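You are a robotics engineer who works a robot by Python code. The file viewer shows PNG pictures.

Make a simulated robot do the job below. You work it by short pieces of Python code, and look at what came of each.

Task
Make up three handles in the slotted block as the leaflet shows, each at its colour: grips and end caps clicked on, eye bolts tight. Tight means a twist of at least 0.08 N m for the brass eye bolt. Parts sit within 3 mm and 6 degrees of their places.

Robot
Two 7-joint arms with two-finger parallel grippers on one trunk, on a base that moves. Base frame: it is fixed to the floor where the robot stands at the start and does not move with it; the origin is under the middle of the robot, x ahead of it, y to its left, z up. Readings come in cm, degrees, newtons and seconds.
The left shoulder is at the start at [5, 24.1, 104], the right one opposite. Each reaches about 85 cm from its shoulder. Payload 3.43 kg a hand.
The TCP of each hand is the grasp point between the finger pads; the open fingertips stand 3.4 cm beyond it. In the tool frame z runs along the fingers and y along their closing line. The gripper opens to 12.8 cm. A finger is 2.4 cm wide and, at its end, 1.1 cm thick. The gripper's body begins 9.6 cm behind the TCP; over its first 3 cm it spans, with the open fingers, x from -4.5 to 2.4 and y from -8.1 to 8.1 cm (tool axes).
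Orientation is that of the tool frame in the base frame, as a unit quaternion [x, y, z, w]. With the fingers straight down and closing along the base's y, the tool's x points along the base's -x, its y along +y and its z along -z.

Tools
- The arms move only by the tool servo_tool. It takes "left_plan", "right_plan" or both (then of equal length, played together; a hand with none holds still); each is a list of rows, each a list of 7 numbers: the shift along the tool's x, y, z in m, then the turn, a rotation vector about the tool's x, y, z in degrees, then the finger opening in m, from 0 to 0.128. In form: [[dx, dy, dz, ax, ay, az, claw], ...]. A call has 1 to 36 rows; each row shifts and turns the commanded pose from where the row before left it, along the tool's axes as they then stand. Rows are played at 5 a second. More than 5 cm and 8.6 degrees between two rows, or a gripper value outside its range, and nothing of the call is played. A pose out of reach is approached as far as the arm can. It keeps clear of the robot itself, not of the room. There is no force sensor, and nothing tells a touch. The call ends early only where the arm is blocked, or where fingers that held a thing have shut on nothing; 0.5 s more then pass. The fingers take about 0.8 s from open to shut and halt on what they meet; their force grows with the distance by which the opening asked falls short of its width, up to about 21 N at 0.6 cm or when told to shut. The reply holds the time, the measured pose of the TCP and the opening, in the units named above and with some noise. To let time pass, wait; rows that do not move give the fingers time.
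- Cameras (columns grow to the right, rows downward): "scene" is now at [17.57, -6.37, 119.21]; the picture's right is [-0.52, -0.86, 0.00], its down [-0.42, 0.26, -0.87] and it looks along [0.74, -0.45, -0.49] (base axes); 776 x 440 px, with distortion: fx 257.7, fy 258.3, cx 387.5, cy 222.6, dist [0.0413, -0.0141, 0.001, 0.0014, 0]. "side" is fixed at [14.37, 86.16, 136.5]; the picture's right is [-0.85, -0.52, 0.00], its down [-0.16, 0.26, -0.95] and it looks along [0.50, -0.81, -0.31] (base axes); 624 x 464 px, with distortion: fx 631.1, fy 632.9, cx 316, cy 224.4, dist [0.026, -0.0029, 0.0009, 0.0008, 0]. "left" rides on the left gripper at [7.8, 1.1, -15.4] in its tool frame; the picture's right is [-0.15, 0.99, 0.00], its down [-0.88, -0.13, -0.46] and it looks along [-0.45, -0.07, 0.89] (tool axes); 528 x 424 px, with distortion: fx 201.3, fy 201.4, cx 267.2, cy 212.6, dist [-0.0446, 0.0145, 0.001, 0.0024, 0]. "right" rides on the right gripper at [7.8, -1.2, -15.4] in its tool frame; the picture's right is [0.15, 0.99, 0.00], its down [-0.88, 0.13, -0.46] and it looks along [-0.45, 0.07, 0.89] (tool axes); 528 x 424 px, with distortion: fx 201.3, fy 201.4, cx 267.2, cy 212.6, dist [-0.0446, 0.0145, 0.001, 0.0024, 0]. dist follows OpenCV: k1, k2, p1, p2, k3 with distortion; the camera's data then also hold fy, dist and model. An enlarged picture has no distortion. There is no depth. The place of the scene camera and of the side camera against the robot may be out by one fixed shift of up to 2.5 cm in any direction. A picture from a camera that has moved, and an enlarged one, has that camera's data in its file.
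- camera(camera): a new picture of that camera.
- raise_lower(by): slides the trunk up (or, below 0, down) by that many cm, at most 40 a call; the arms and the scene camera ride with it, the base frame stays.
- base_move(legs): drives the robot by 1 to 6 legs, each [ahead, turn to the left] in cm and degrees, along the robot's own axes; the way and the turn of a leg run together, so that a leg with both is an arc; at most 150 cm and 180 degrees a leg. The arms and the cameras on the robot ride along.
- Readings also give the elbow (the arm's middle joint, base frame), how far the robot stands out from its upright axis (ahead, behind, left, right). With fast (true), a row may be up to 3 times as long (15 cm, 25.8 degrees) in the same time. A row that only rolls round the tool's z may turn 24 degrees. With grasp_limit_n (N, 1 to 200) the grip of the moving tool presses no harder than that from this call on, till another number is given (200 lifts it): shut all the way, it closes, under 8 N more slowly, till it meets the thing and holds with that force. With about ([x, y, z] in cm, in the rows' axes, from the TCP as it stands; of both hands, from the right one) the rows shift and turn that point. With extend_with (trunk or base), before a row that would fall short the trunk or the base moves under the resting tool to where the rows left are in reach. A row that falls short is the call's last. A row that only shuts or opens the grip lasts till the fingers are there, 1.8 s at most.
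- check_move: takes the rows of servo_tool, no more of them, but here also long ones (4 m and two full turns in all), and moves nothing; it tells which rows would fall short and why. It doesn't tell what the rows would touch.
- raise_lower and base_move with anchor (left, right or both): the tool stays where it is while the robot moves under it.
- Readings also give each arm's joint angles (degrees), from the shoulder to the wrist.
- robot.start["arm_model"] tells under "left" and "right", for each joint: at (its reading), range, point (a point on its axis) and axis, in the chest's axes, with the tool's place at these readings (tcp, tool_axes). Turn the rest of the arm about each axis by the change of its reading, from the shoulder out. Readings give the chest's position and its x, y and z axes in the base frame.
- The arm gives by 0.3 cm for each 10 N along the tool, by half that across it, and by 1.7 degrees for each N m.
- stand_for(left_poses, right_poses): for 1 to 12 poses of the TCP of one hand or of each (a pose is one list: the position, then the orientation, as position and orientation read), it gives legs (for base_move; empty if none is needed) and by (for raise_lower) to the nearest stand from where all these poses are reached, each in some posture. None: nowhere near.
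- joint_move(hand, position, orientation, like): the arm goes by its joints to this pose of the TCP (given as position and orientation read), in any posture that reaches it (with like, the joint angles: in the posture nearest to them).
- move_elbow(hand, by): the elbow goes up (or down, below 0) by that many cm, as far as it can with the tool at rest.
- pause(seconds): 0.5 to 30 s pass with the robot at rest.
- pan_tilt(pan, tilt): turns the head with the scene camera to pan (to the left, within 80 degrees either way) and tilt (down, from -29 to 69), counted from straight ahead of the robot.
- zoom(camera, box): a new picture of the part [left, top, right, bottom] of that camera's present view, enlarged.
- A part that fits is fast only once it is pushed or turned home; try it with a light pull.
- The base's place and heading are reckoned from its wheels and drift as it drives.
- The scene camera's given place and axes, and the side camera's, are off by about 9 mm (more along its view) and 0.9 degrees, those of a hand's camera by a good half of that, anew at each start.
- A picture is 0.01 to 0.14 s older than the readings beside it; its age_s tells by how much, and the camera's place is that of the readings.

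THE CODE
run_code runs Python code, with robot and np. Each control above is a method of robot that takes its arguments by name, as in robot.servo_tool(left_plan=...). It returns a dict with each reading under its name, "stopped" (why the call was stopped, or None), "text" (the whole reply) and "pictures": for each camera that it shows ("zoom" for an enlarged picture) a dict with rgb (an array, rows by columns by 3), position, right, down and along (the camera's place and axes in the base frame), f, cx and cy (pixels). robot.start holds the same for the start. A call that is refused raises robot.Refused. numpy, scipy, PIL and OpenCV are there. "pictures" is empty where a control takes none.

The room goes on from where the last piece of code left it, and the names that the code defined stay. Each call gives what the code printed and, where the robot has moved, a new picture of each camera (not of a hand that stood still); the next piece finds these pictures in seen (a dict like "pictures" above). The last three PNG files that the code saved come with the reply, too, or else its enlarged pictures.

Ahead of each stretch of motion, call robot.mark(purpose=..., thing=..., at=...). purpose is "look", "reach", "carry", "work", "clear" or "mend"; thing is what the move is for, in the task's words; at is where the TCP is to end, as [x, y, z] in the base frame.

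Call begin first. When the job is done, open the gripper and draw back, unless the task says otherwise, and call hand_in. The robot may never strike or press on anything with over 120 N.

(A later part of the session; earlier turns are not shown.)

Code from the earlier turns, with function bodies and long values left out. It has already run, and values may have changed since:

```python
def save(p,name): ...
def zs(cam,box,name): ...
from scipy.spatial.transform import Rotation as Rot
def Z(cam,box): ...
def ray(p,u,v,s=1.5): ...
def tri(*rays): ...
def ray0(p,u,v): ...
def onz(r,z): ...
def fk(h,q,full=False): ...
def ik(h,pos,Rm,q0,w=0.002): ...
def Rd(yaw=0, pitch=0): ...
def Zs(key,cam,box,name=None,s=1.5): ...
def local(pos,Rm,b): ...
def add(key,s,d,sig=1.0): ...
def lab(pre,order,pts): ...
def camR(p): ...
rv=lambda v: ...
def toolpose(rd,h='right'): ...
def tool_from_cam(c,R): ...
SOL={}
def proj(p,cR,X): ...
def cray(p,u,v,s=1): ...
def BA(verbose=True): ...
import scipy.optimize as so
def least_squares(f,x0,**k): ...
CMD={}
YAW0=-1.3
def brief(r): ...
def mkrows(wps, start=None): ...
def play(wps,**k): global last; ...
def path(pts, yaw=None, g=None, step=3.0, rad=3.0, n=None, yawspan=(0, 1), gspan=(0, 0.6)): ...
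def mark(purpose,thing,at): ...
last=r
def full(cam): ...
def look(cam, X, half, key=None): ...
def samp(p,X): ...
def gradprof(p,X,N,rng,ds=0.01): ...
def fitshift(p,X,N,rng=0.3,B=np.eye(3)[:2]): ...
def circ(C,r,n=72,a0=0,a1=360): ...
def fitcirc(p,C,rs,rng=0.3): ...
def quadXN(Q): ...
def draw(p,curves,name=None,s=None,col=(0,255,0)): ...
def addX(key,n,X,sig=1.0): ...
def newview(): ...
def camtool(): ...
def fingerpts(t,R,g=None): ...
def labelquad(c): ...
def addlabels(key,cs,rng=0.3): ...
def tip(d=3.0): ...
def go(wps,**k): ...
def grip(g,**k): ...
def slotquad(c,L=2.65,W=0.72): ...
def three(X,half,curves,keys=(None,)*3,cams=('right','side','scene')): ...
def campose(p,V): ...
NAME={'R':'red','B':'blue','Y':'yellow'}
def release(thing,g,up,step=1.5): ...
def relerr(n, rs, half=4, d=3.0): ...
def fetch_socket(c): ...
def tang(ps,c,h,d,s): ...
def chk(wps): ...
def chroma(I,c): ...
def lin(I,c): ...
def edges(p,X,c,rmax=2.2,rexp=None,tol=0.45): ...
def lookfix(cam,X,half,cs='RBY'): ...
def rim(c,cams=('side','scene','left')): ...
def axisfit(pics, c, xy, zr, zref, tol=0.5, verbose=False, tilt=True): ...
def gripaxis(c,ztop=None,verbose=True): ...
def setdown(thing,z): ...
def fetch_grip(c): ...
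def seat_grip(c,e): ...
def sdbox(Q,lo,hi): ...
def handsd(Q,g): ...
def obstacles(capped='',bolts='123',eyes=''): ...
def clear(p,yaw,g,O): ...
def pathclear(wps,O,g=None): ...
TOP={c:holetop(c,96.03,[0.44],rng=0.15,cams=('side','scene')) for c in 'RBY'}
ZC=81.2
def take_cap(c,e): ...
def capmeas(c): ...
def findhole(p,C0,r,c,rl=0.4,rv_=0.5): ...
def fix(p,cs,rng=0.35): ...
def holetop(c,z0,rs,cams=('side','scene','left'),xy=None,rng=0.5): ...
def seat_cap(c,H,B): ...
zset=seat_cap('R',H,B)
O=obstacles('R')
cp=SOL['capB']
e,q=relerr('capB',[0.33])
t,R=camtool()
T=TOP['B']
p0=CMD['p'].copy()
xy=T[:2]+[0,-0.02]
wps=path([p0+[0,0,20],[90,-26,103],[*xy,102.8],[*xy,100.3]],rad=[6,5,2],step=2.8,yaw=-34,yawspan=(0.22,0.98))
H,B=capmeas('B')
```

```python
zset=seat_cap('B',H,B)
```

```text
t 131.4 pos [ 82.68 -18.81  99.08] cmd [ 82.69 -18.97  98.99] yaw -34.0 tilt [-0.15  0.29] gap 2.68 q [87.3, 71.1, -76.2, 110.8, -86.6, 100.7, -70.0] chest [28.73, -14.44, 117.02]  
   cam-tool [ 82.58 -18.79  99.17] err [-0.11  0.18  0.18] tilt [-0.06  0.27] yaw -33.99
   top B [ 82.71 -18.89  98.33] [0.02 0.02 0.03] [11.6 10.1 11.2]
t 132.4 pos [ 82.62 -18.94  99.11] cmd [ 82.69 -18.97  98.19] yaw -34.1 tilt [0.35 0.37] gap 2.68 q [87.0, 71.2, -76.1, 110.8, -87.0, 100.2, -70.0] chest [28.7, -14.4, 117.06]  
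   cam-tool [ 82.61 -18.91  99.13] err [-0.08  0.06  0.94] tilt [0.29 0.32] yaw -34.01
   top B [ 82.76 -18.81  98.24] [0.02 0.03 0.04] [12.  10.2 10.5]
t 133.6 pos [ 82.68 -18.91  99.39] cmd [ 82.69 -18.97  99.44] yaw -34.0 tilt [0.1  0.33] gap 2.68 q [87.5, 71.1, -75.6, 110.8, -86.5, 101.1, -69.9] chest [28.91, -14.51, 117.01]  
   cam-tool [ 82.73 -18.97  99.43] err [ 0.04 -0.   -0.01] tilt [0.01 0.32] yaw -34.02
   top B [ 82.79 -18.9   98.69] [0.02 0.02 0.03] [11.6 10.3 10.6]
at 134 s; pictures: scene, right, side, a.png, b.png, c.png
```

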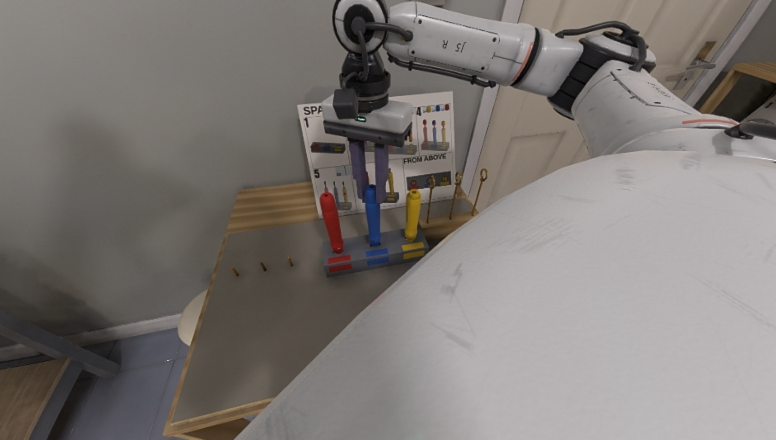

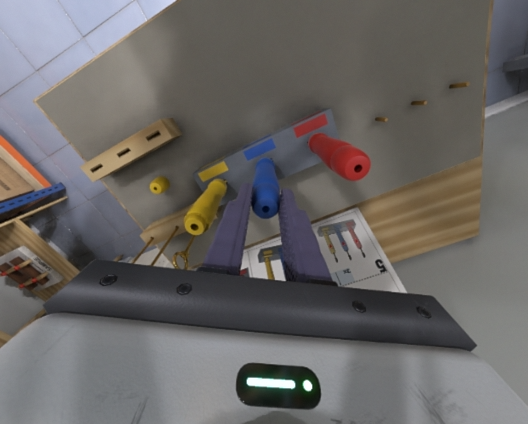

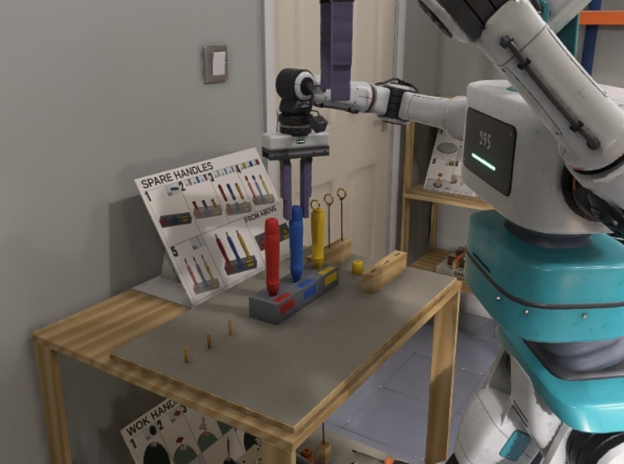

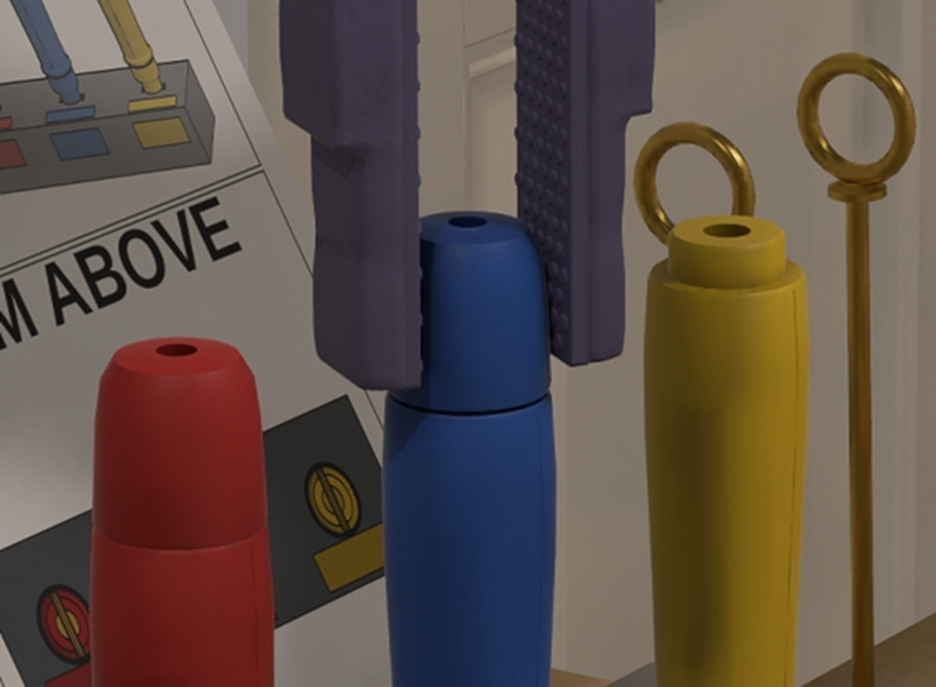

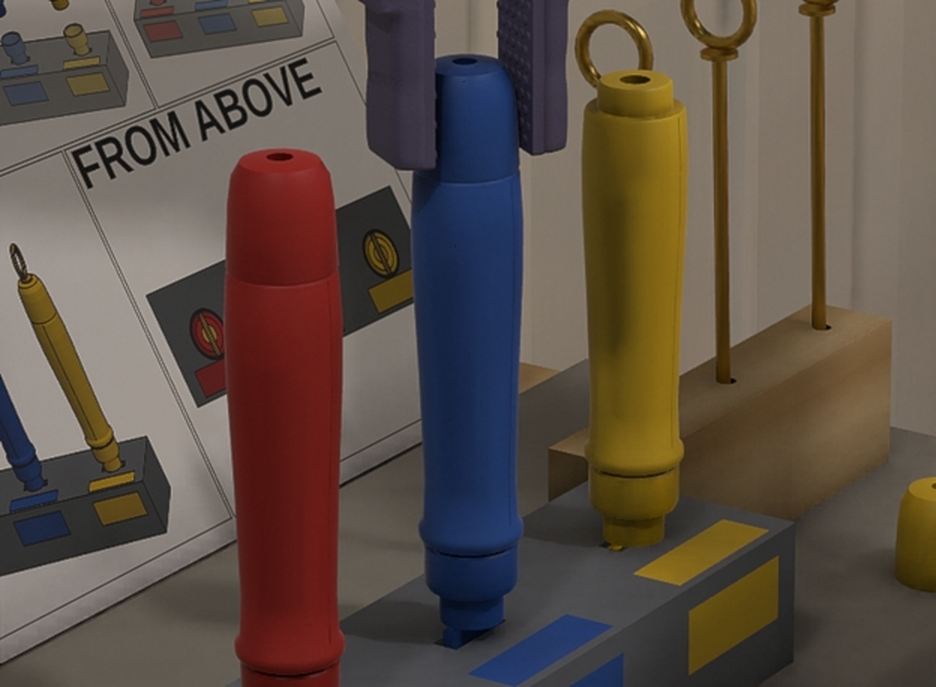

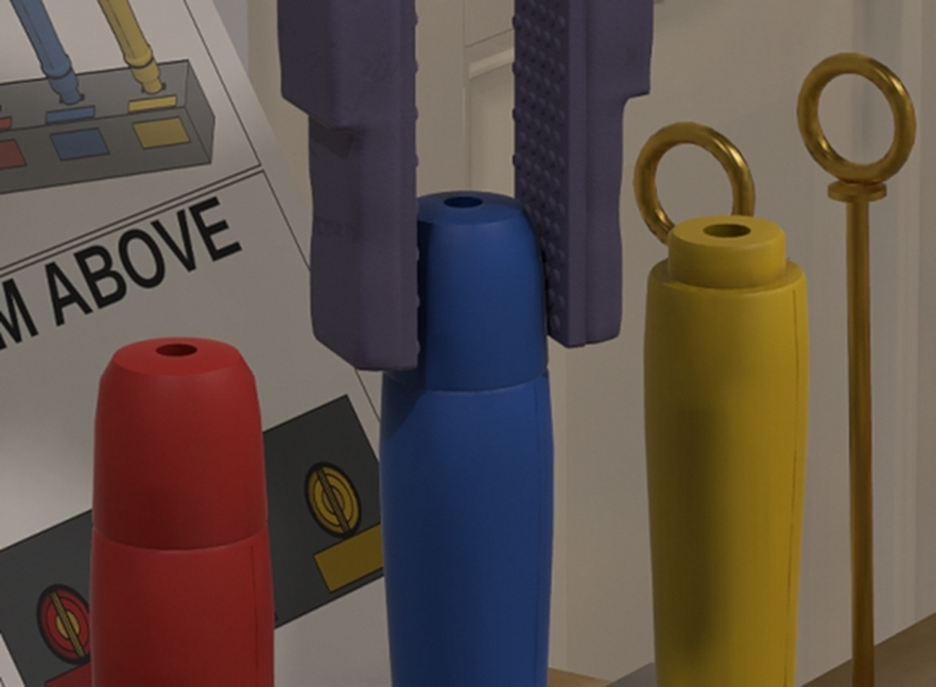

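```python
setdown('blue end cap',zset)
release('blue end cap',4.5,3.6,step=2)
O=obstacles('RB')
cp=SOL['capY'];p0=CMD['p'].copy()
mark('reach','yellow end cap',[cp[0],cp[1],ZC]);xy=cp[:2]-[0,0.05]
wps=path([[p0[0],p0[1]-0.3,103.8],[79,-28,103],[*xy,100],[*xy,85.0]],rad=[1.5,4,5],yaw=-4,step=3.2)
assert pathclear(wps,O)>1.0
go(chk(wps))
TOP['Y']=holetop('Y',96.03,[0.44],rng=0.1)
e,q=relerr('capY',[0.33]);assert q>2.5 and np.abs(e[:2]).max()<0.35
draw(look('side',CMD['p']+[0,0,8],14),[],'a.png')
take_cap('Y',e)
T=TOP['Y'];p0=CMD['p'].copy();mark('carry','yellow end cap',[T[0],T[1],98.9]);xy=T[:2]+[0,-0.02]
wps=path([p0+[0,0,21],[*xy,102.8],[*xy,100.3]],rad=[5,2],step=2.8,yaw=-38,yawspan=(0.45,0.95))
assert pathclear(wps,O)>0.5
go(chk(wps))
H,B=capmeas('Y')
```

```text
t 134.5 pos [ 82.52 -19.08  99.05] cmd [ 82.69 -18.97  98.88] yaw -34.0 tilt [0.21 0.3 ] gap 2.68 q [86.9, 71.3, -75.9, 111.0, -87.0, 100.5, -69.9] chest [28.87, -14.51, 117.02]  
   cam-tool [ 82.51 -18.86  98.98] err [-0.18  0.11  0.1 ] tilt [0.18 0.3 ] yaw -34.00
t 136.1 pos [ 82.6  -18.93 102.57] cmd [ 82.69 -18.97 102.48] yaw -34.0 tilt [ 0.08 -0.14] gap 4.45 q [90.4, 69.5, -73.4, 109.1, -84.3, 106.1, -69.5] chest [28.89, -14.51, 117.02]  
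   cam-tool [ 82.63 -18.91 102.55] err [-0.06  0.06  0.07] tilt [ 0.17 -0.18] yaw -33.91
clearance [1.5, 1.8, 1.7, 2.2, 3.1, 2.5, 2.9, 4.5, 4.7, 5.2, 5.1, 2.9, 2.0, 2.0] (1.5, 'gB', 'f1')
t 139.4 pos [ 78.3  -39.02  84.92] cmd [ 78.41 -39.08  85.  ] yaw -3.9 tilt [ 0.23 -0.01] gap 4.45 q [79.8, 108.0, -99.3, 121.5, -97.6, 72.0, -125.5] chest [28.89, -14.52, 117.04]  
   cam-tool [ 78.26 -39.12  85.05] err [-0.16 -0.03  0.05] tilt [0.06 0.06] yaw -3.90
   top Y [ 82.57 -27.41  96.01] [0.01 0.01 0.02] [21.6 27.9 29.4]
    capY seen shift [-0.17 -0.25  0.  ] q 2.23 err [0.02 0.17 1.5 ]
Traceback (most recent call last):
  File "code54", line 11, in <module>
    e,q=relerr('capY',[0.33]);assert q>2.5 and np.abs(e[:2]).max()<0.35
                                     ^^^^^^^^^^^^^^^^^^^^^^^^^^^^^^^^^^
AssertionError
at 139 s; pictures: scene, right, side, 766_zoom.png, 768_zoom.png, 770_zoom.png
```

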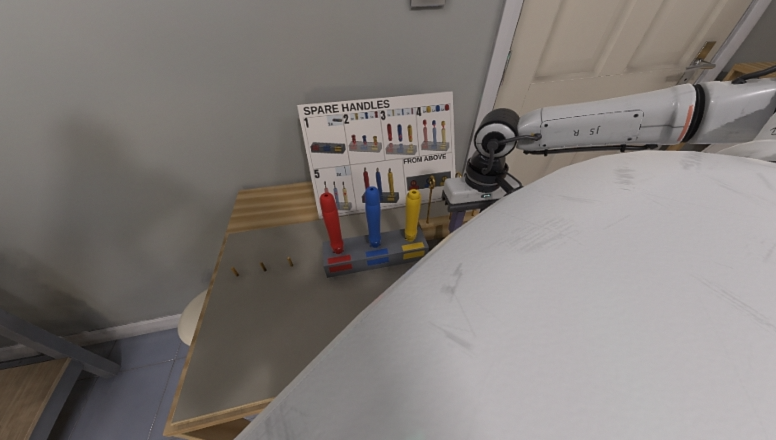

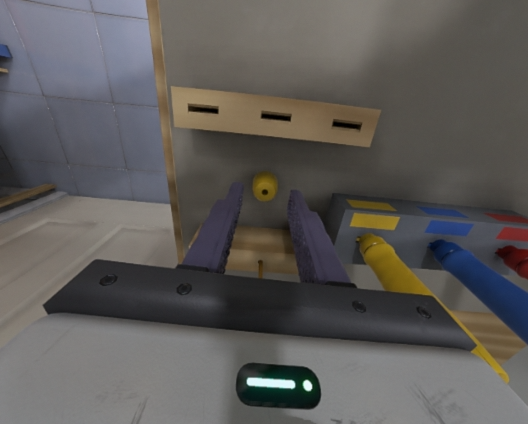

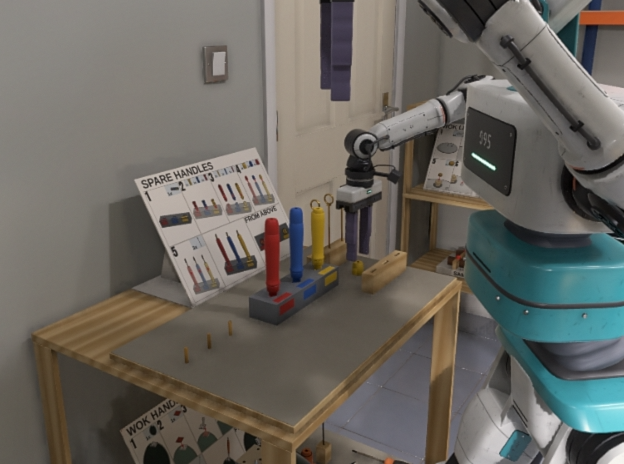

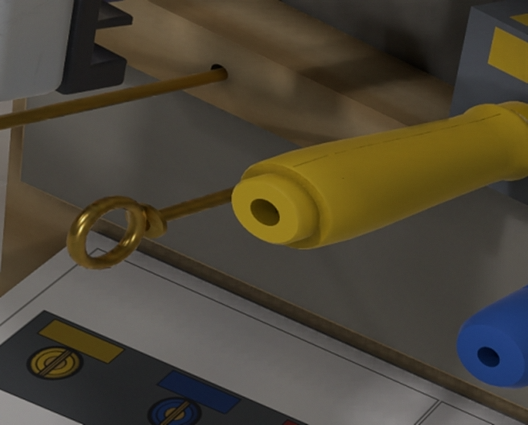

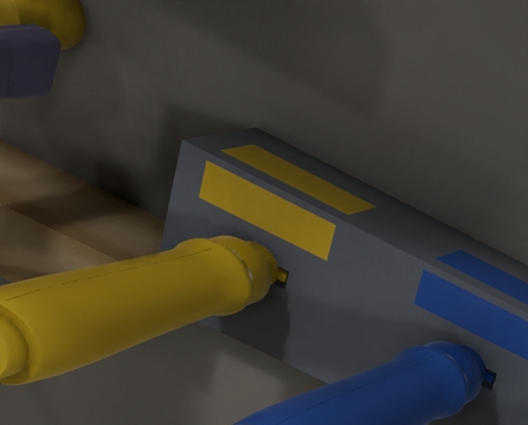

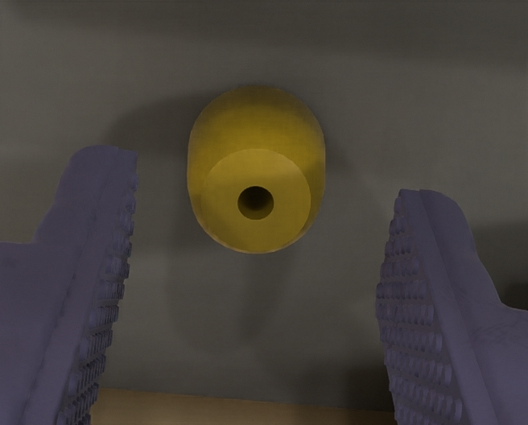

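```python
take_cap('Y',e*[1,0.8,1])
T=TOP['Y'];p0=CMD['p'].copy();mark('carry','yellow end cap',[T[0],T[1],98.9]);xy=T[:2]+[0,-0.02]
wps=path([p0+[0,0,21],[*xy,102.8],[*xy,100.3]],rad=[5,2],step=2.8,yaw=-38,yawspan=(0.45,0.95))
assert pathclear(wps,O)>0.5
go(chk(wps))
H,B=capmeas('Y')
```

```text
t 140.7 pos [ 78.21 -39.24  81.36] cmd [ 78.4  -39.22  81.2 ] yaw -4.0 tilt [ 0.11 -0.  ] gap 4.45 q [76.4, 105.2, -104.0, 119.0, -100.8, 64.6, -124.0] chest [28.89, -14.52, 117.04]  
   cam-tool [ 78.32 -39.13  81.27] err [-0.07  0.08  0.07] tilt [0.2 0. ] yaw -3.91
    capY seen shift [-0.12 -0.1   0.  ] q 3.52 err [ 0.03 -0.   -0.28]
t 141.4 pos [ 78.22 -39.25  81.34] cmd [ 78.4  -39.22  81.2 ] yaw -4.0 tilt [ 0.11 -0.  ] gap 2.76 q [76.4, 105.2, -104.0, 119.0, -100.8, 64.6, -124.0] chest [28.89, -14.52, 117.04]  
   cam-tool [ 78.33 -39.14  81.25] err [-0.07  0.07  0.05] tilt [0.21 0.02] yaw -3.93
clearance [2.0, 2.0, 2.0, 3.1, 5.3, 5.4, 5.3, 5.2, 5.0, 3.8, 3.2, 3.2, 1.8, 0.9] (0.9, 'gY', 'f1')
t 144.6 pos [ 82.55 -27.52 100.29] cmd [ 82.57 -27.43 100.3 ] yaw -38.2 tilt [0. 0.] gap 2.76 q [84.2, 85.4, -70.6, 114.5, -84.8, 102.6, -76.1] chest [28.82, -14.41, 117.1]  
   cam-tool [ 82.61 -27.31 100.46] err [0.05 0.13 0.16] tilt [-0.02 -0.05] yaw -38.11
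   top Y [ 82.71 -27.31  99.57] [0.02 0.02 0.03] [12.1 12.2 12.9]
   rim side [-0.03  0.16  0.  ] 1.45
   rim scene [-0.07  0.03  0.  ] 2.21
   cap top err [0.14 0.1  3.56] bottom err [0.2  0.09 0.5 ] [0.02 0.02]
at 145 s; pictures: scene, right, side, b.png, c.png
```

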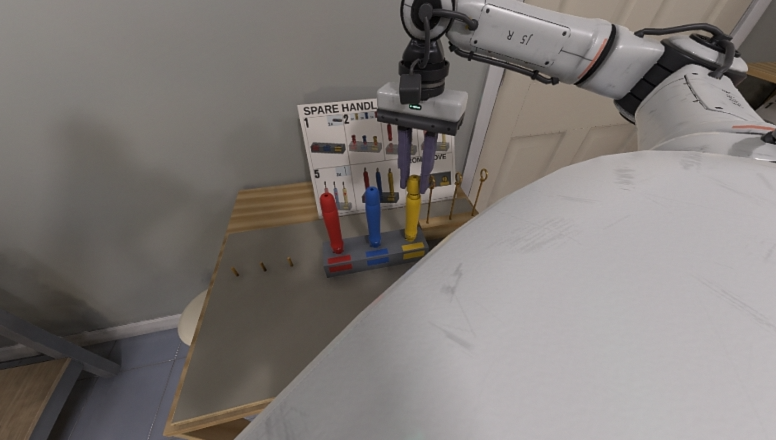

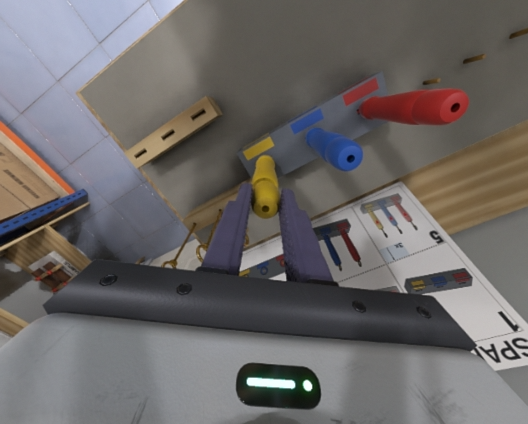

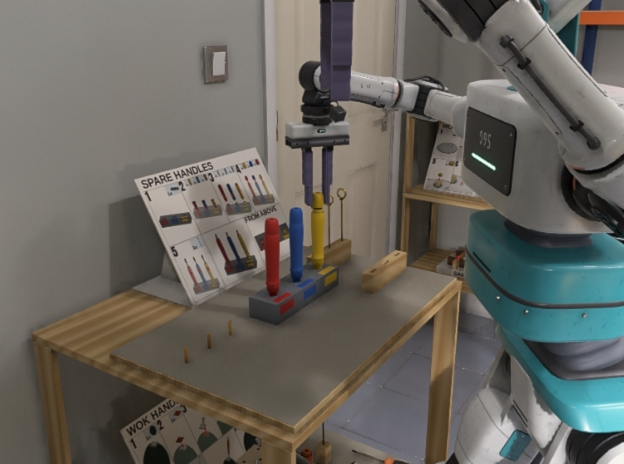

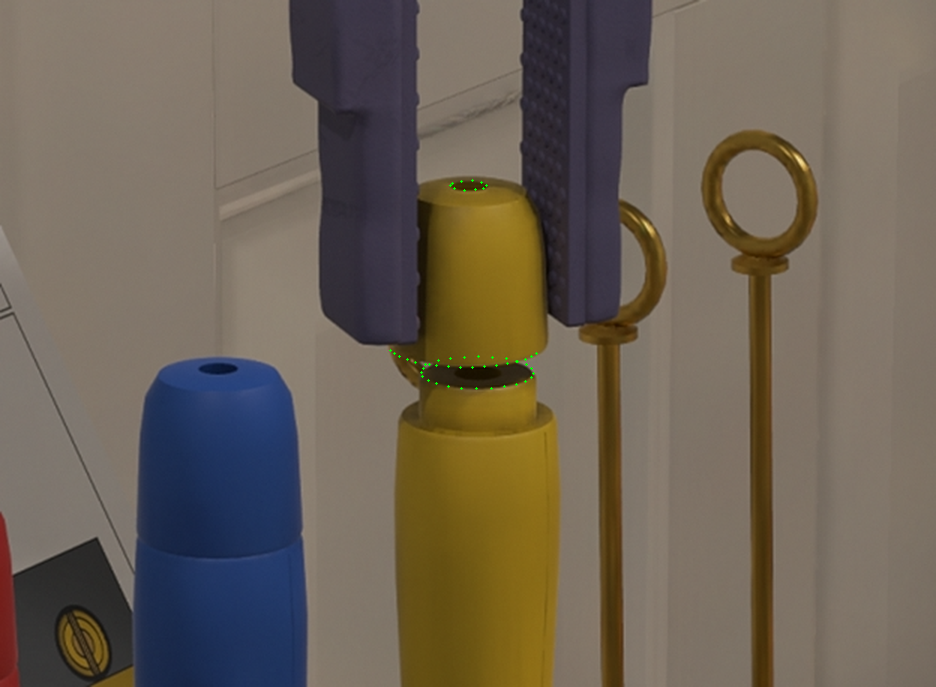

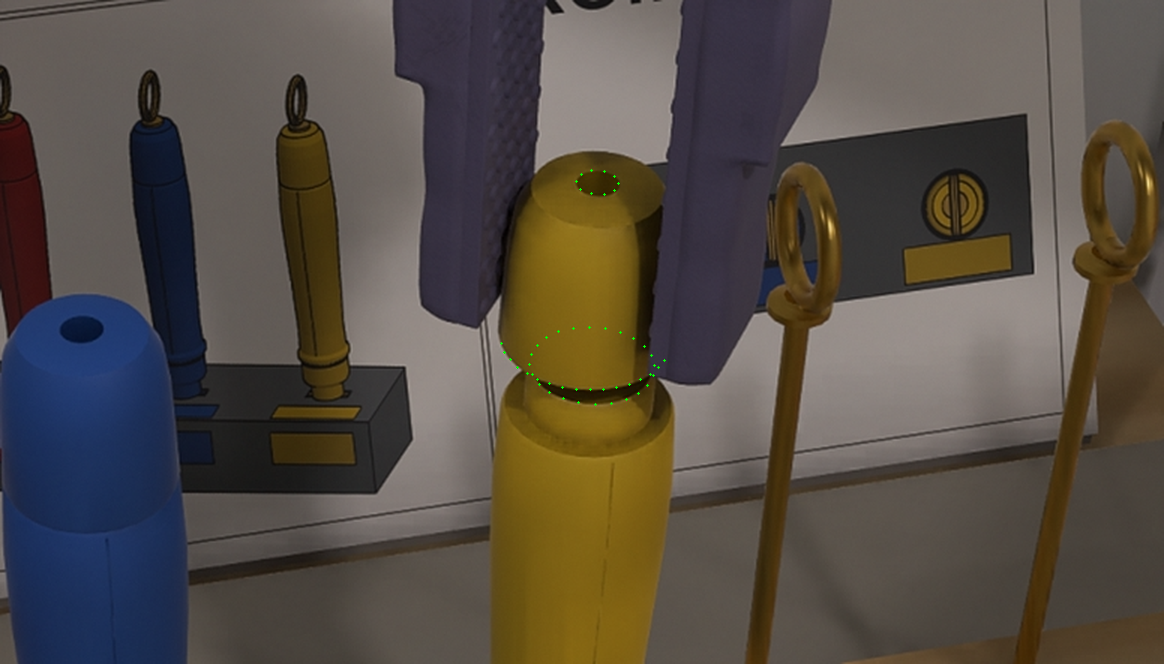

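```python
zset=seat_cap('Y',H,H)
```

```text
t 146.3 pos [ 82.4  -27.66  99.08] cmd [ 82.42 -27.54  99.  ] yaw -38.1 tilt [-0.04 -0.11] gap 2.76 q [82.7, 86.3, -71.5, 115.4, -85.6, 100.4, -76.3] chest [28.86, -14.43, 117.07]  
   cam-tool [ 82.38 -27.48  99.09] err [-0.04  0.06  0.09] tilt [-0.21 -0.06] yaw -38.17
   top Y [ 82.35 -27.47  98.37] [0.   0.02 0.02] [11.4 11.7 13. ]
t 147.1 pos [ 82.27 -27.47  99.01] cmd [ 82.42 -27.54  98.2 ] yaw -38.1 tilt [ 0.11 -0.04] gap 2.76 q [82.2, 86.5, -71.6, 115.6, -85.9, 99.8, -76.2] chest [28.71, -14.41, 117.06]  
   cam-tool [ 82.34 -27.4   98.88] err [-0.09  0.14  0.68] tilt [0.26 0.02] yaw -38.17
   top Y [ 82.37 -27.41  98.24] [0.02 0.02 0.03] [11.6 12.6 11.9]
t 148.3 pos [ 82.39 -27.61  99.58] cmd [ 82.42 -27.54  99.45] yaw -38.1 tilt [-0.04 -0.11] gap 2.75 q [82.8, 86.2, -70.7, 115.4, -85.2, 101.2, -76.2] chest [28.77, -14.31, 117.04]  
   cam-tool [ 82.32 -27.51  99.47] err [-0.11  0.02  0.02] tilt [-0.11 -0.16] yaw -38.00
   top Y [ 82.41 -27.46  98.9 ] [0.01 0.02 0.02] [12.1 12.1 12.8]
at 148 s; pictures: scene, right, side, a.png, b.png, c.png
```

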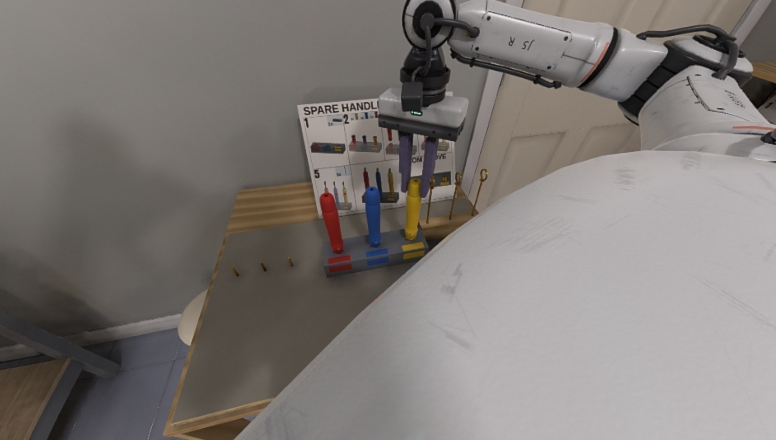

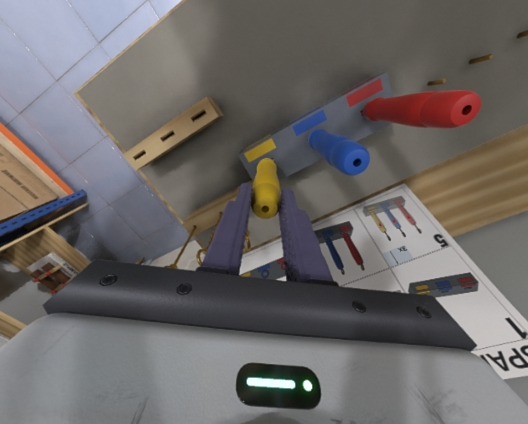

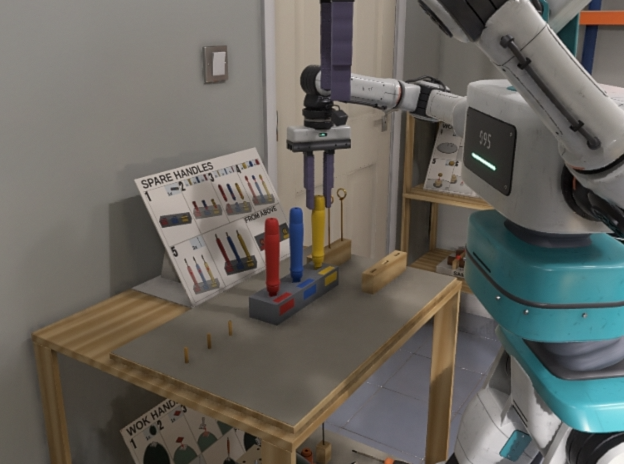

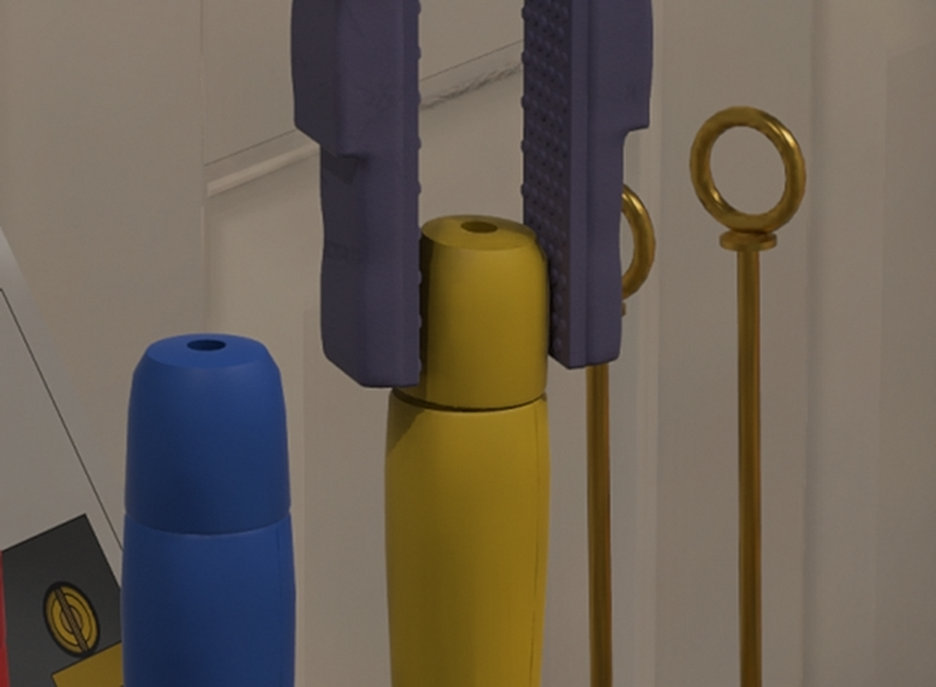

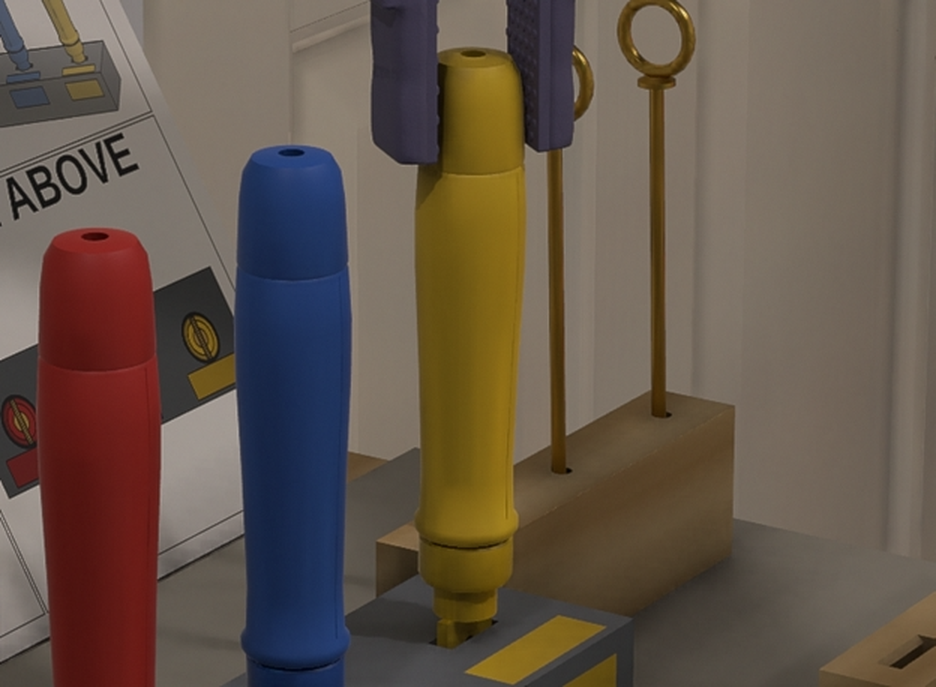

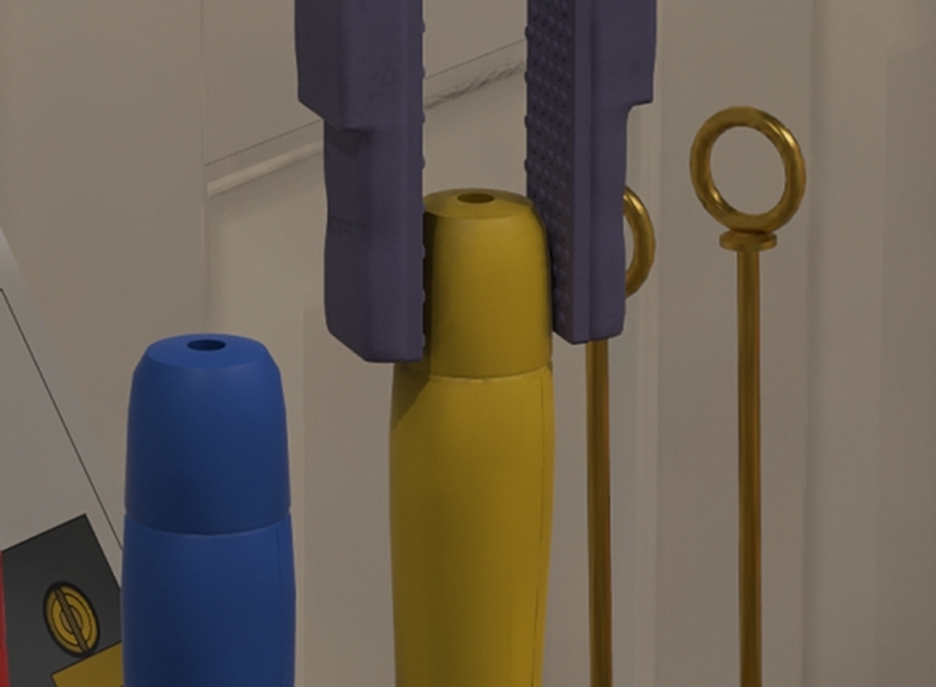

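```python
p0=CMD['p'].copy();mark('work','yellow end cap',[p0[0]+0.12,p0[1]+0.04,zset]);go(path([[p0[0]+0.12,p0[1]+0.04,zset+0.04]],n=2))
release('yellow end cap',4.5,3.7,step=2)
CT={c:holetop(c,98.25,[0.33],rng=0.1) for c in 'RBY'}
for c in 'RBY': print(c,CT[c]-SOL['slot'+c])
BO={}
for b in '123':
    E=SOL['eye'+b];pics=[lookfix(cam,E-[0,0,5.5],7,'Y') for cam in('side','scene','left')]
    xy,tl=axisfit(pics,'Y',(E[:2]+SOL['hole'+b][:2])/2,[(z,0.23) for z in np.arange(85,92.5,1)],94.82,tol=0.3,verbose=True)
    BO[b]=(np.r_[xy,94.82],tl);print(E)
for p,n in zip(pics,'abc'): draw(p,[],n+'.png')
```

```text
t 149.0 pos [ 82.44 -27.54  98.87] cmd [ 82.54 -27.5   98.7 ] yaw -38.1 tilt [-0.18 -0.18] gap 2.75 q [82.0, 86.3, -71.3, 115.3, -85.7, 100.1, -76.5] chest [28.75, -14.31, 117.05]  
   cam-tool [ 82.51 -27.52  98.82] err [-0.03 -0.02  0.12] tilt [-0.19 -0.1 ] yaw -38.09
t 150.8 pos [ 82.29 -27.59 102.45] cmd [ 82.54 -27.5  102.4 ] yaw -38.1 tilt [-0.18 -0.18] gap 4.43 q [85.2, 84.6, -67.5, 113.6, -83.0, 106.5, -75.8] chest [28.76, -14.3, 117.05]  
   cam-tool [ 82.49 -27.41 102.48] err [-0.06  0.09  0.08] tilt [-0.2  -0.08] yaw -38.12
   top R [ 82.93 -10.47  98.26] [0.02 0.02 0.03] [21.1 25.3 26.4]
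   top B [ 82.73 -18.94  98.24] [0.03 0.02 0.03] [17.2 21.4 22.3]
   top Y [ 82.62 -27.44  98.23] [0.01 0.03 0.03] [18.5 22.2 23. ]
R [-0.04 -0.06 16.22]
B [-0.02 -0.03 16.21]
Y [ 0.04 -0.06 16.19]
     side 0.07/0.46x 0.29/0.23 -0.21/0.14x -0.06/0.09x -0.08/0.18 -0.00/0.27 -0.07/0.06x -0.10/0.31x
     scene 0.01/0.22 0.02/0.22 0.03/0.21 0.06/0.22 0.07/0.21 0.08/0.21 0.11/0.22 0.12/0.22
     left -0.01/0.52x 0.02/0.29 0.19/0.34x -0.06/0.47x -0.12/0.41x -0.09/0.44x -0.13/0.39x 0.19/0.33x
   axis [ 85.65 -32.37] tilt [-6.92  4.47] n 12 rms 0.054 cond 100
[ 86.54 -32.84  94.82]
     side 0.01/0.22 0.02/0.22 0.05/0.22 0.07/0.22 0.09/0.22 0.11/0.22 0.13/0.22 0.15/0.22
     scene -0.01/0.21 0.01/0.21 0.03/0.21 0.04/0.21 0.06/0.21 0.09/0.22 0.12/0.21 0.12/0.21
     left -0.01/0.20 0.01/0.21 0.02/0.20 0.05/0.21 0.07/0.20 0.10/0.21 0.12/0.20 0.14/0.21
   axis [ 86.46 -38.82] tilt [1.   0.72] n 24 rms 0.007 cond 95
[ 86.42 -38.84  94.82]
     side -0.01/0.21 0.01/0.22 0.03/0.22 0.05/0.22 0.07/0.21 0.09/0.22 0.11/0.22 0.13/0.22
     scene -0.03/0.19 0.00/0.20 0.02/0.21 0.03/0.21 0.05/0.21 0.07/0.21 0.09/0.21 0.11/0.22
     left -0.01/0.20 0.01/0.20 0.03/0.20 0.05/0.20 0.07/0.21 0.10/0.21 0.12/0.22 0.14/0.21
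   axis [ 86.34 -44.83] tilt [0.99 0.65] n 24 rms 0.005 cond 112
[ 86.29 -44.83  94.82]
at 151 s; pictures: scene, right, side, a.png, b.png, c.png
```

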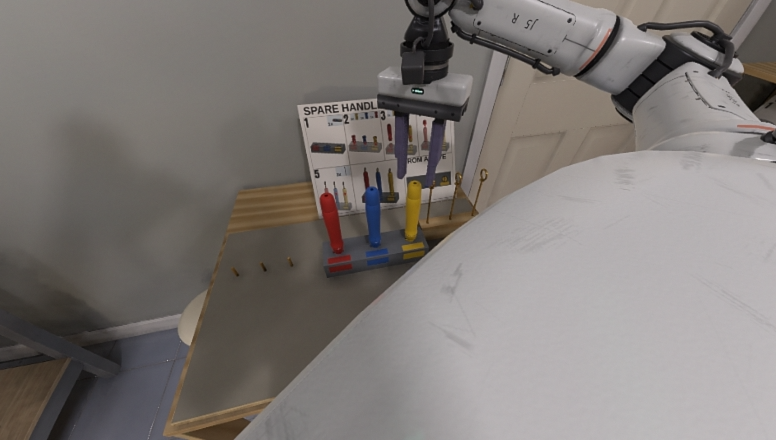

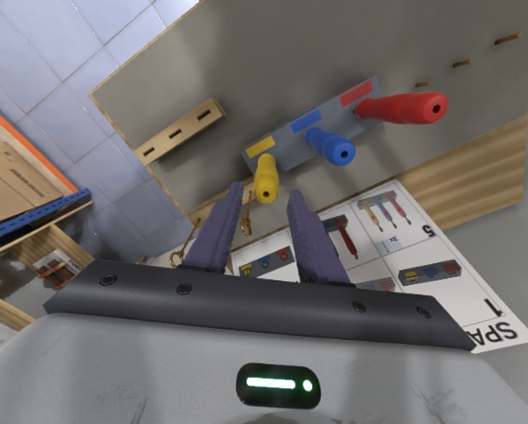

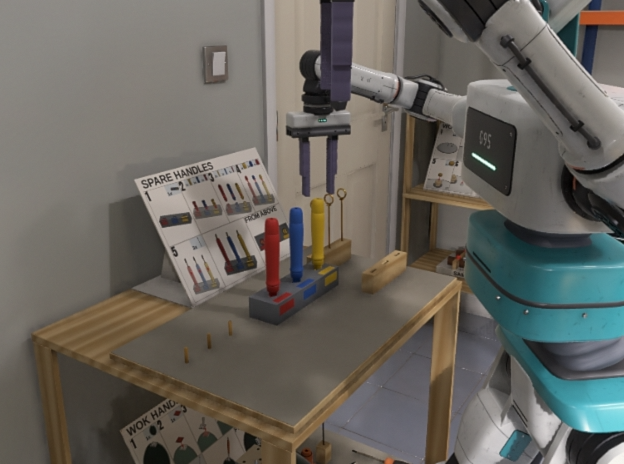

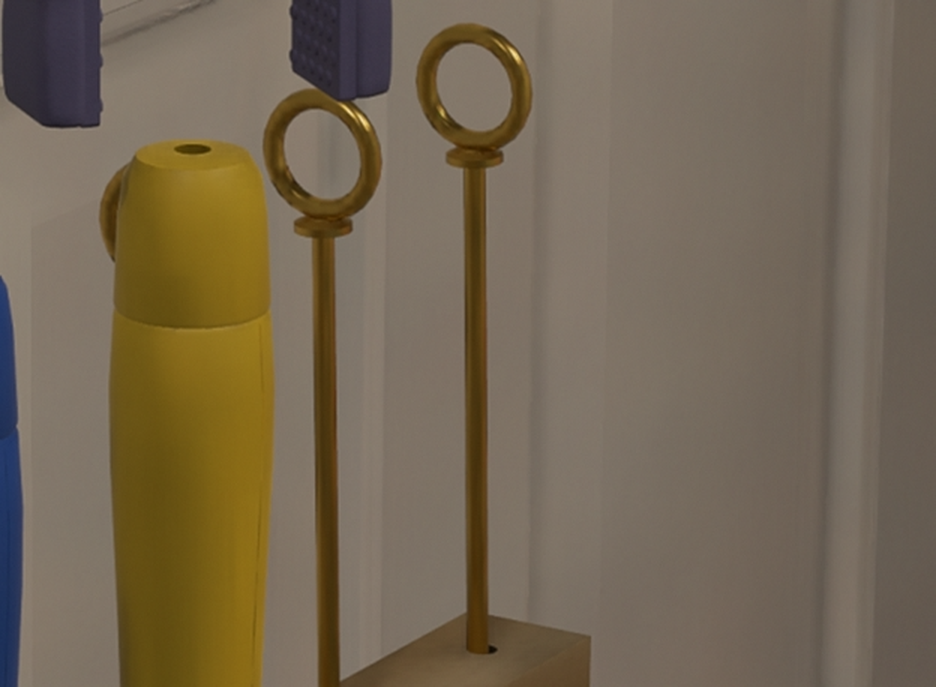

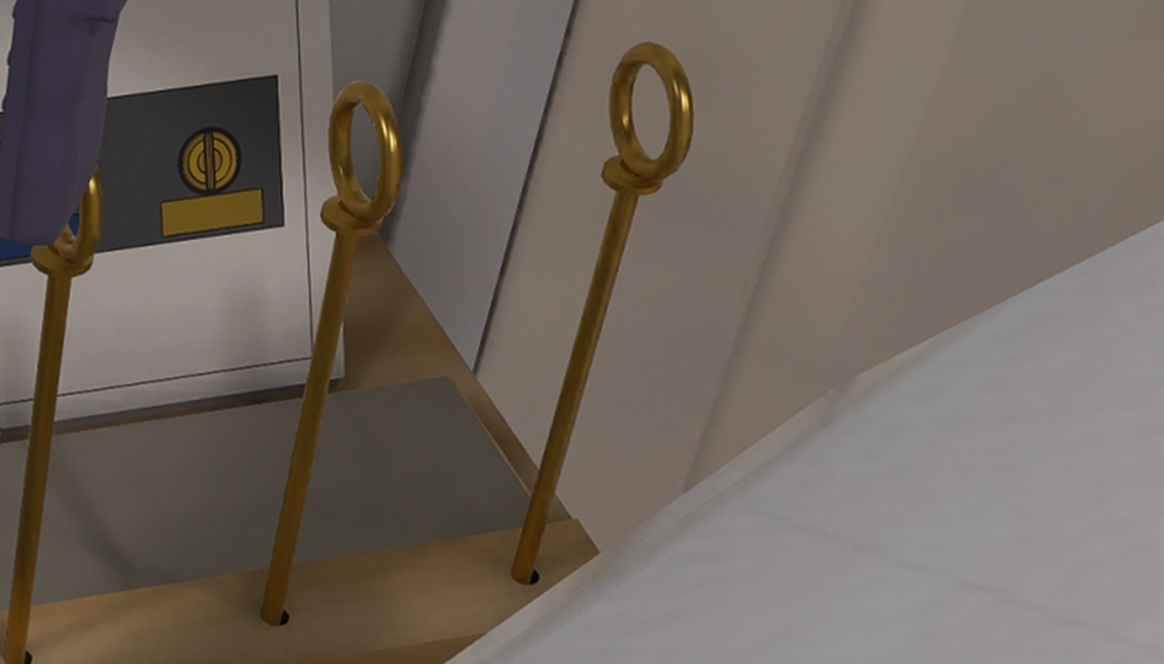

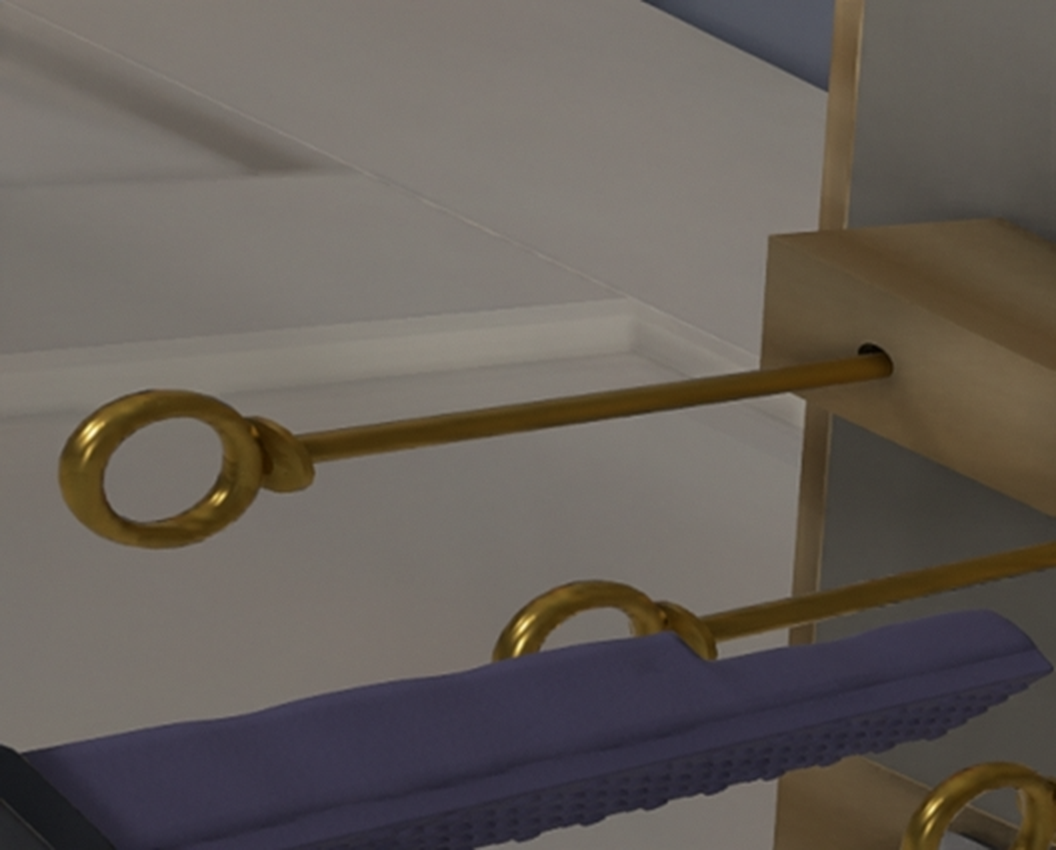

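```python
BO['1']=(np.array([86.58,-32.82,94.82]),np.array([1.0,0.68]))
CMD['tilt']=np.zeros(2)
def Rt(yaw,tilt): return rv([-tilt[1],tilt[0],0])@Rd(yaw)
def mkrows(wps,start=None):
    p,R=CMD['p'],Rt(CMD['yaw'],CMD['tilt']);rows=[]
    for w in wps:
        R2=Rt(w[1],w[3] if len(w)>3 else CMD['tilt'])
        rows.append([*map(float,R.T@(np.array(w[0])-p)/100),*[round(float(a),6) for a in np.degrees(Rot.from_matrix(R.T@R2).as_rotvec())],float(w[2])/100]);p,R=np.array(w[0],float),R2
    return rows
_play=play
def play(wps,**k):
    try: r=_play(wps,**k)
    except RuntimeError:
        t,R=toolpose(last);CMD['tilt']=-np.degrees(R[:2,2]);raise
    if len(wps[-1])>3: CMD['tilt']=np.array(wps[-1][3],float)
    return r
def withtilt(wps,tilt,span=(0,1)):
    n=len(wps);f=np.clip(((np.arange(n)+1)/n-span[0])/(span[1]-span[0]),0,1)
    return [(*w[:3],CMD['tilt']+(np.array(tilt)-CMD['tilt'])*a) for w,a in zip(wps,f)]
def up(tilt): return rv([-tilt[1],tilt[0],0])[:,2]
def ringXN(p,E,yaw,R0=1.13,rt=0.22,a0=-60,a1=240):
    a=np.radians(np.linspace(a0,a1,50));u=np.array([np.cos(np.radians(yaw)),np.sin(np.radians(yaw)),0]);w=np.array([0,0,1.])
    C=E+R0*(np.cos(a)[:,None]*u+np.sin(a)[:,None]*w);T=-np.sin(a)[:,None]*u+np.cos(a)[:,None]*w
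    N=np.cross(T,C-campose(p,SOL)[0]);N/=np.linalg.norm(N,axis=1)[:,None]
    return np.vstack([C+rt*N,C-rt*N]),np.vstack([N,-N])
def ringscore(pics,E,yaw,R0=1.13,rt=0.22,d=0.05):
    s=0
    for p in pics:
        X,N=ringXN(p,E,yaw,R0,rt);f=lambda Y:np.clip(chroma(samp(p,Y),'Y'),0.0,0.2);s+=(f(X-d*N)-f(X+d*N)).mean()
    return s
s=so.minimize(lambda x:-ringscore(pics,x[:3],x[3]*20,x[4],x[5]),np.r_[BO['3'][0],0,1.13,0.22],method='Nelder-Mead',options=dict(initial_simplex=np.r_[BO['3'][0],0,1.13,0.22]+np.vstack([np.zeros(6),np.eye(6)*0.06]),xatol=1e-3,fatol=1e-5));print(s.x,s.x[3]*20,s.fun)
RING=s.x[4:6]
def reach_bolt(b,O,via=()):
    E,tl=BO[b];u=up(tl);p0=CMD['p'].copy();mark('reach','eye bolt',E+u*2.1)
    wps=path([*via,E+u*8.5+[0.03,-0.05,0],E+u*5.5+[0.03,-0.05,0]],rad=2.5,step=2.8,yaw=YAW0,g=2.0,yawspan=(0,0.9),gspan=(0.2,0.6))
    assert pathclear(wps,O)>0.7
    go(chk(withtilt(wps,tl)));return ringerr(b)
def ringerr(b):
    E,tl=BO[b];p=look('right',E,3.5);X,N=ringXN(p,E,YAW0,*RING)
    g=np.arange(-0.4,0.41,0.04);sc=np.array([[ringscore([p],E+[a,c,0],YAW0,*RING,d=0.06) for c in g] for a in g]);i,j=np.unravel_index(sc.argmax(),sc.shape);d=np.array([g[i],g[j],0])
    t,R=campose(p,SOL)[2];e=t+R[:,2]*(t[2]-E[2])-E-d;print('   ring shift',d,'err',e,'score %.3f'%sc.max());draw(p,[X+d],'a.png');return e
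O=obstacles('RBY')
e=reach_bolt('1',O)
draw(look('side',BO['1'][0],5),[],'b.png')
```

```text
[ 86.34 -44.83  94.78  -0.07   1.14   0.2 ] -1.3255838323394946 -0.561104953289032
clearance [1.2, 0.9, 1.3, 2.2, 1.8, 1.4] (0.9, 'gY', 'f1')
t 152.4 pos [ 86.79 -32.8  100.43] cmd [ 86.71 -32.8  100.32] yaw -1.3 tilt [-1.27 -0.56] gap 1.96 q [80.9, 88.5, -68.1, 103.8, -86.5, 103.8, -126.8] chest [28.77, -14.3, 117.05]  
   cam-tool [ 86.68 -32.68 100.4 ] err [-0.03  0.13  0.08] tilt [-1.23 -0.61] yaw -1.26
   ring shift [-0.12  0.04  0.  ] err [0.1  0.04 0.  ] score 0.124
at 152 s; pictures: scene, right, side, a.png, b.png
```

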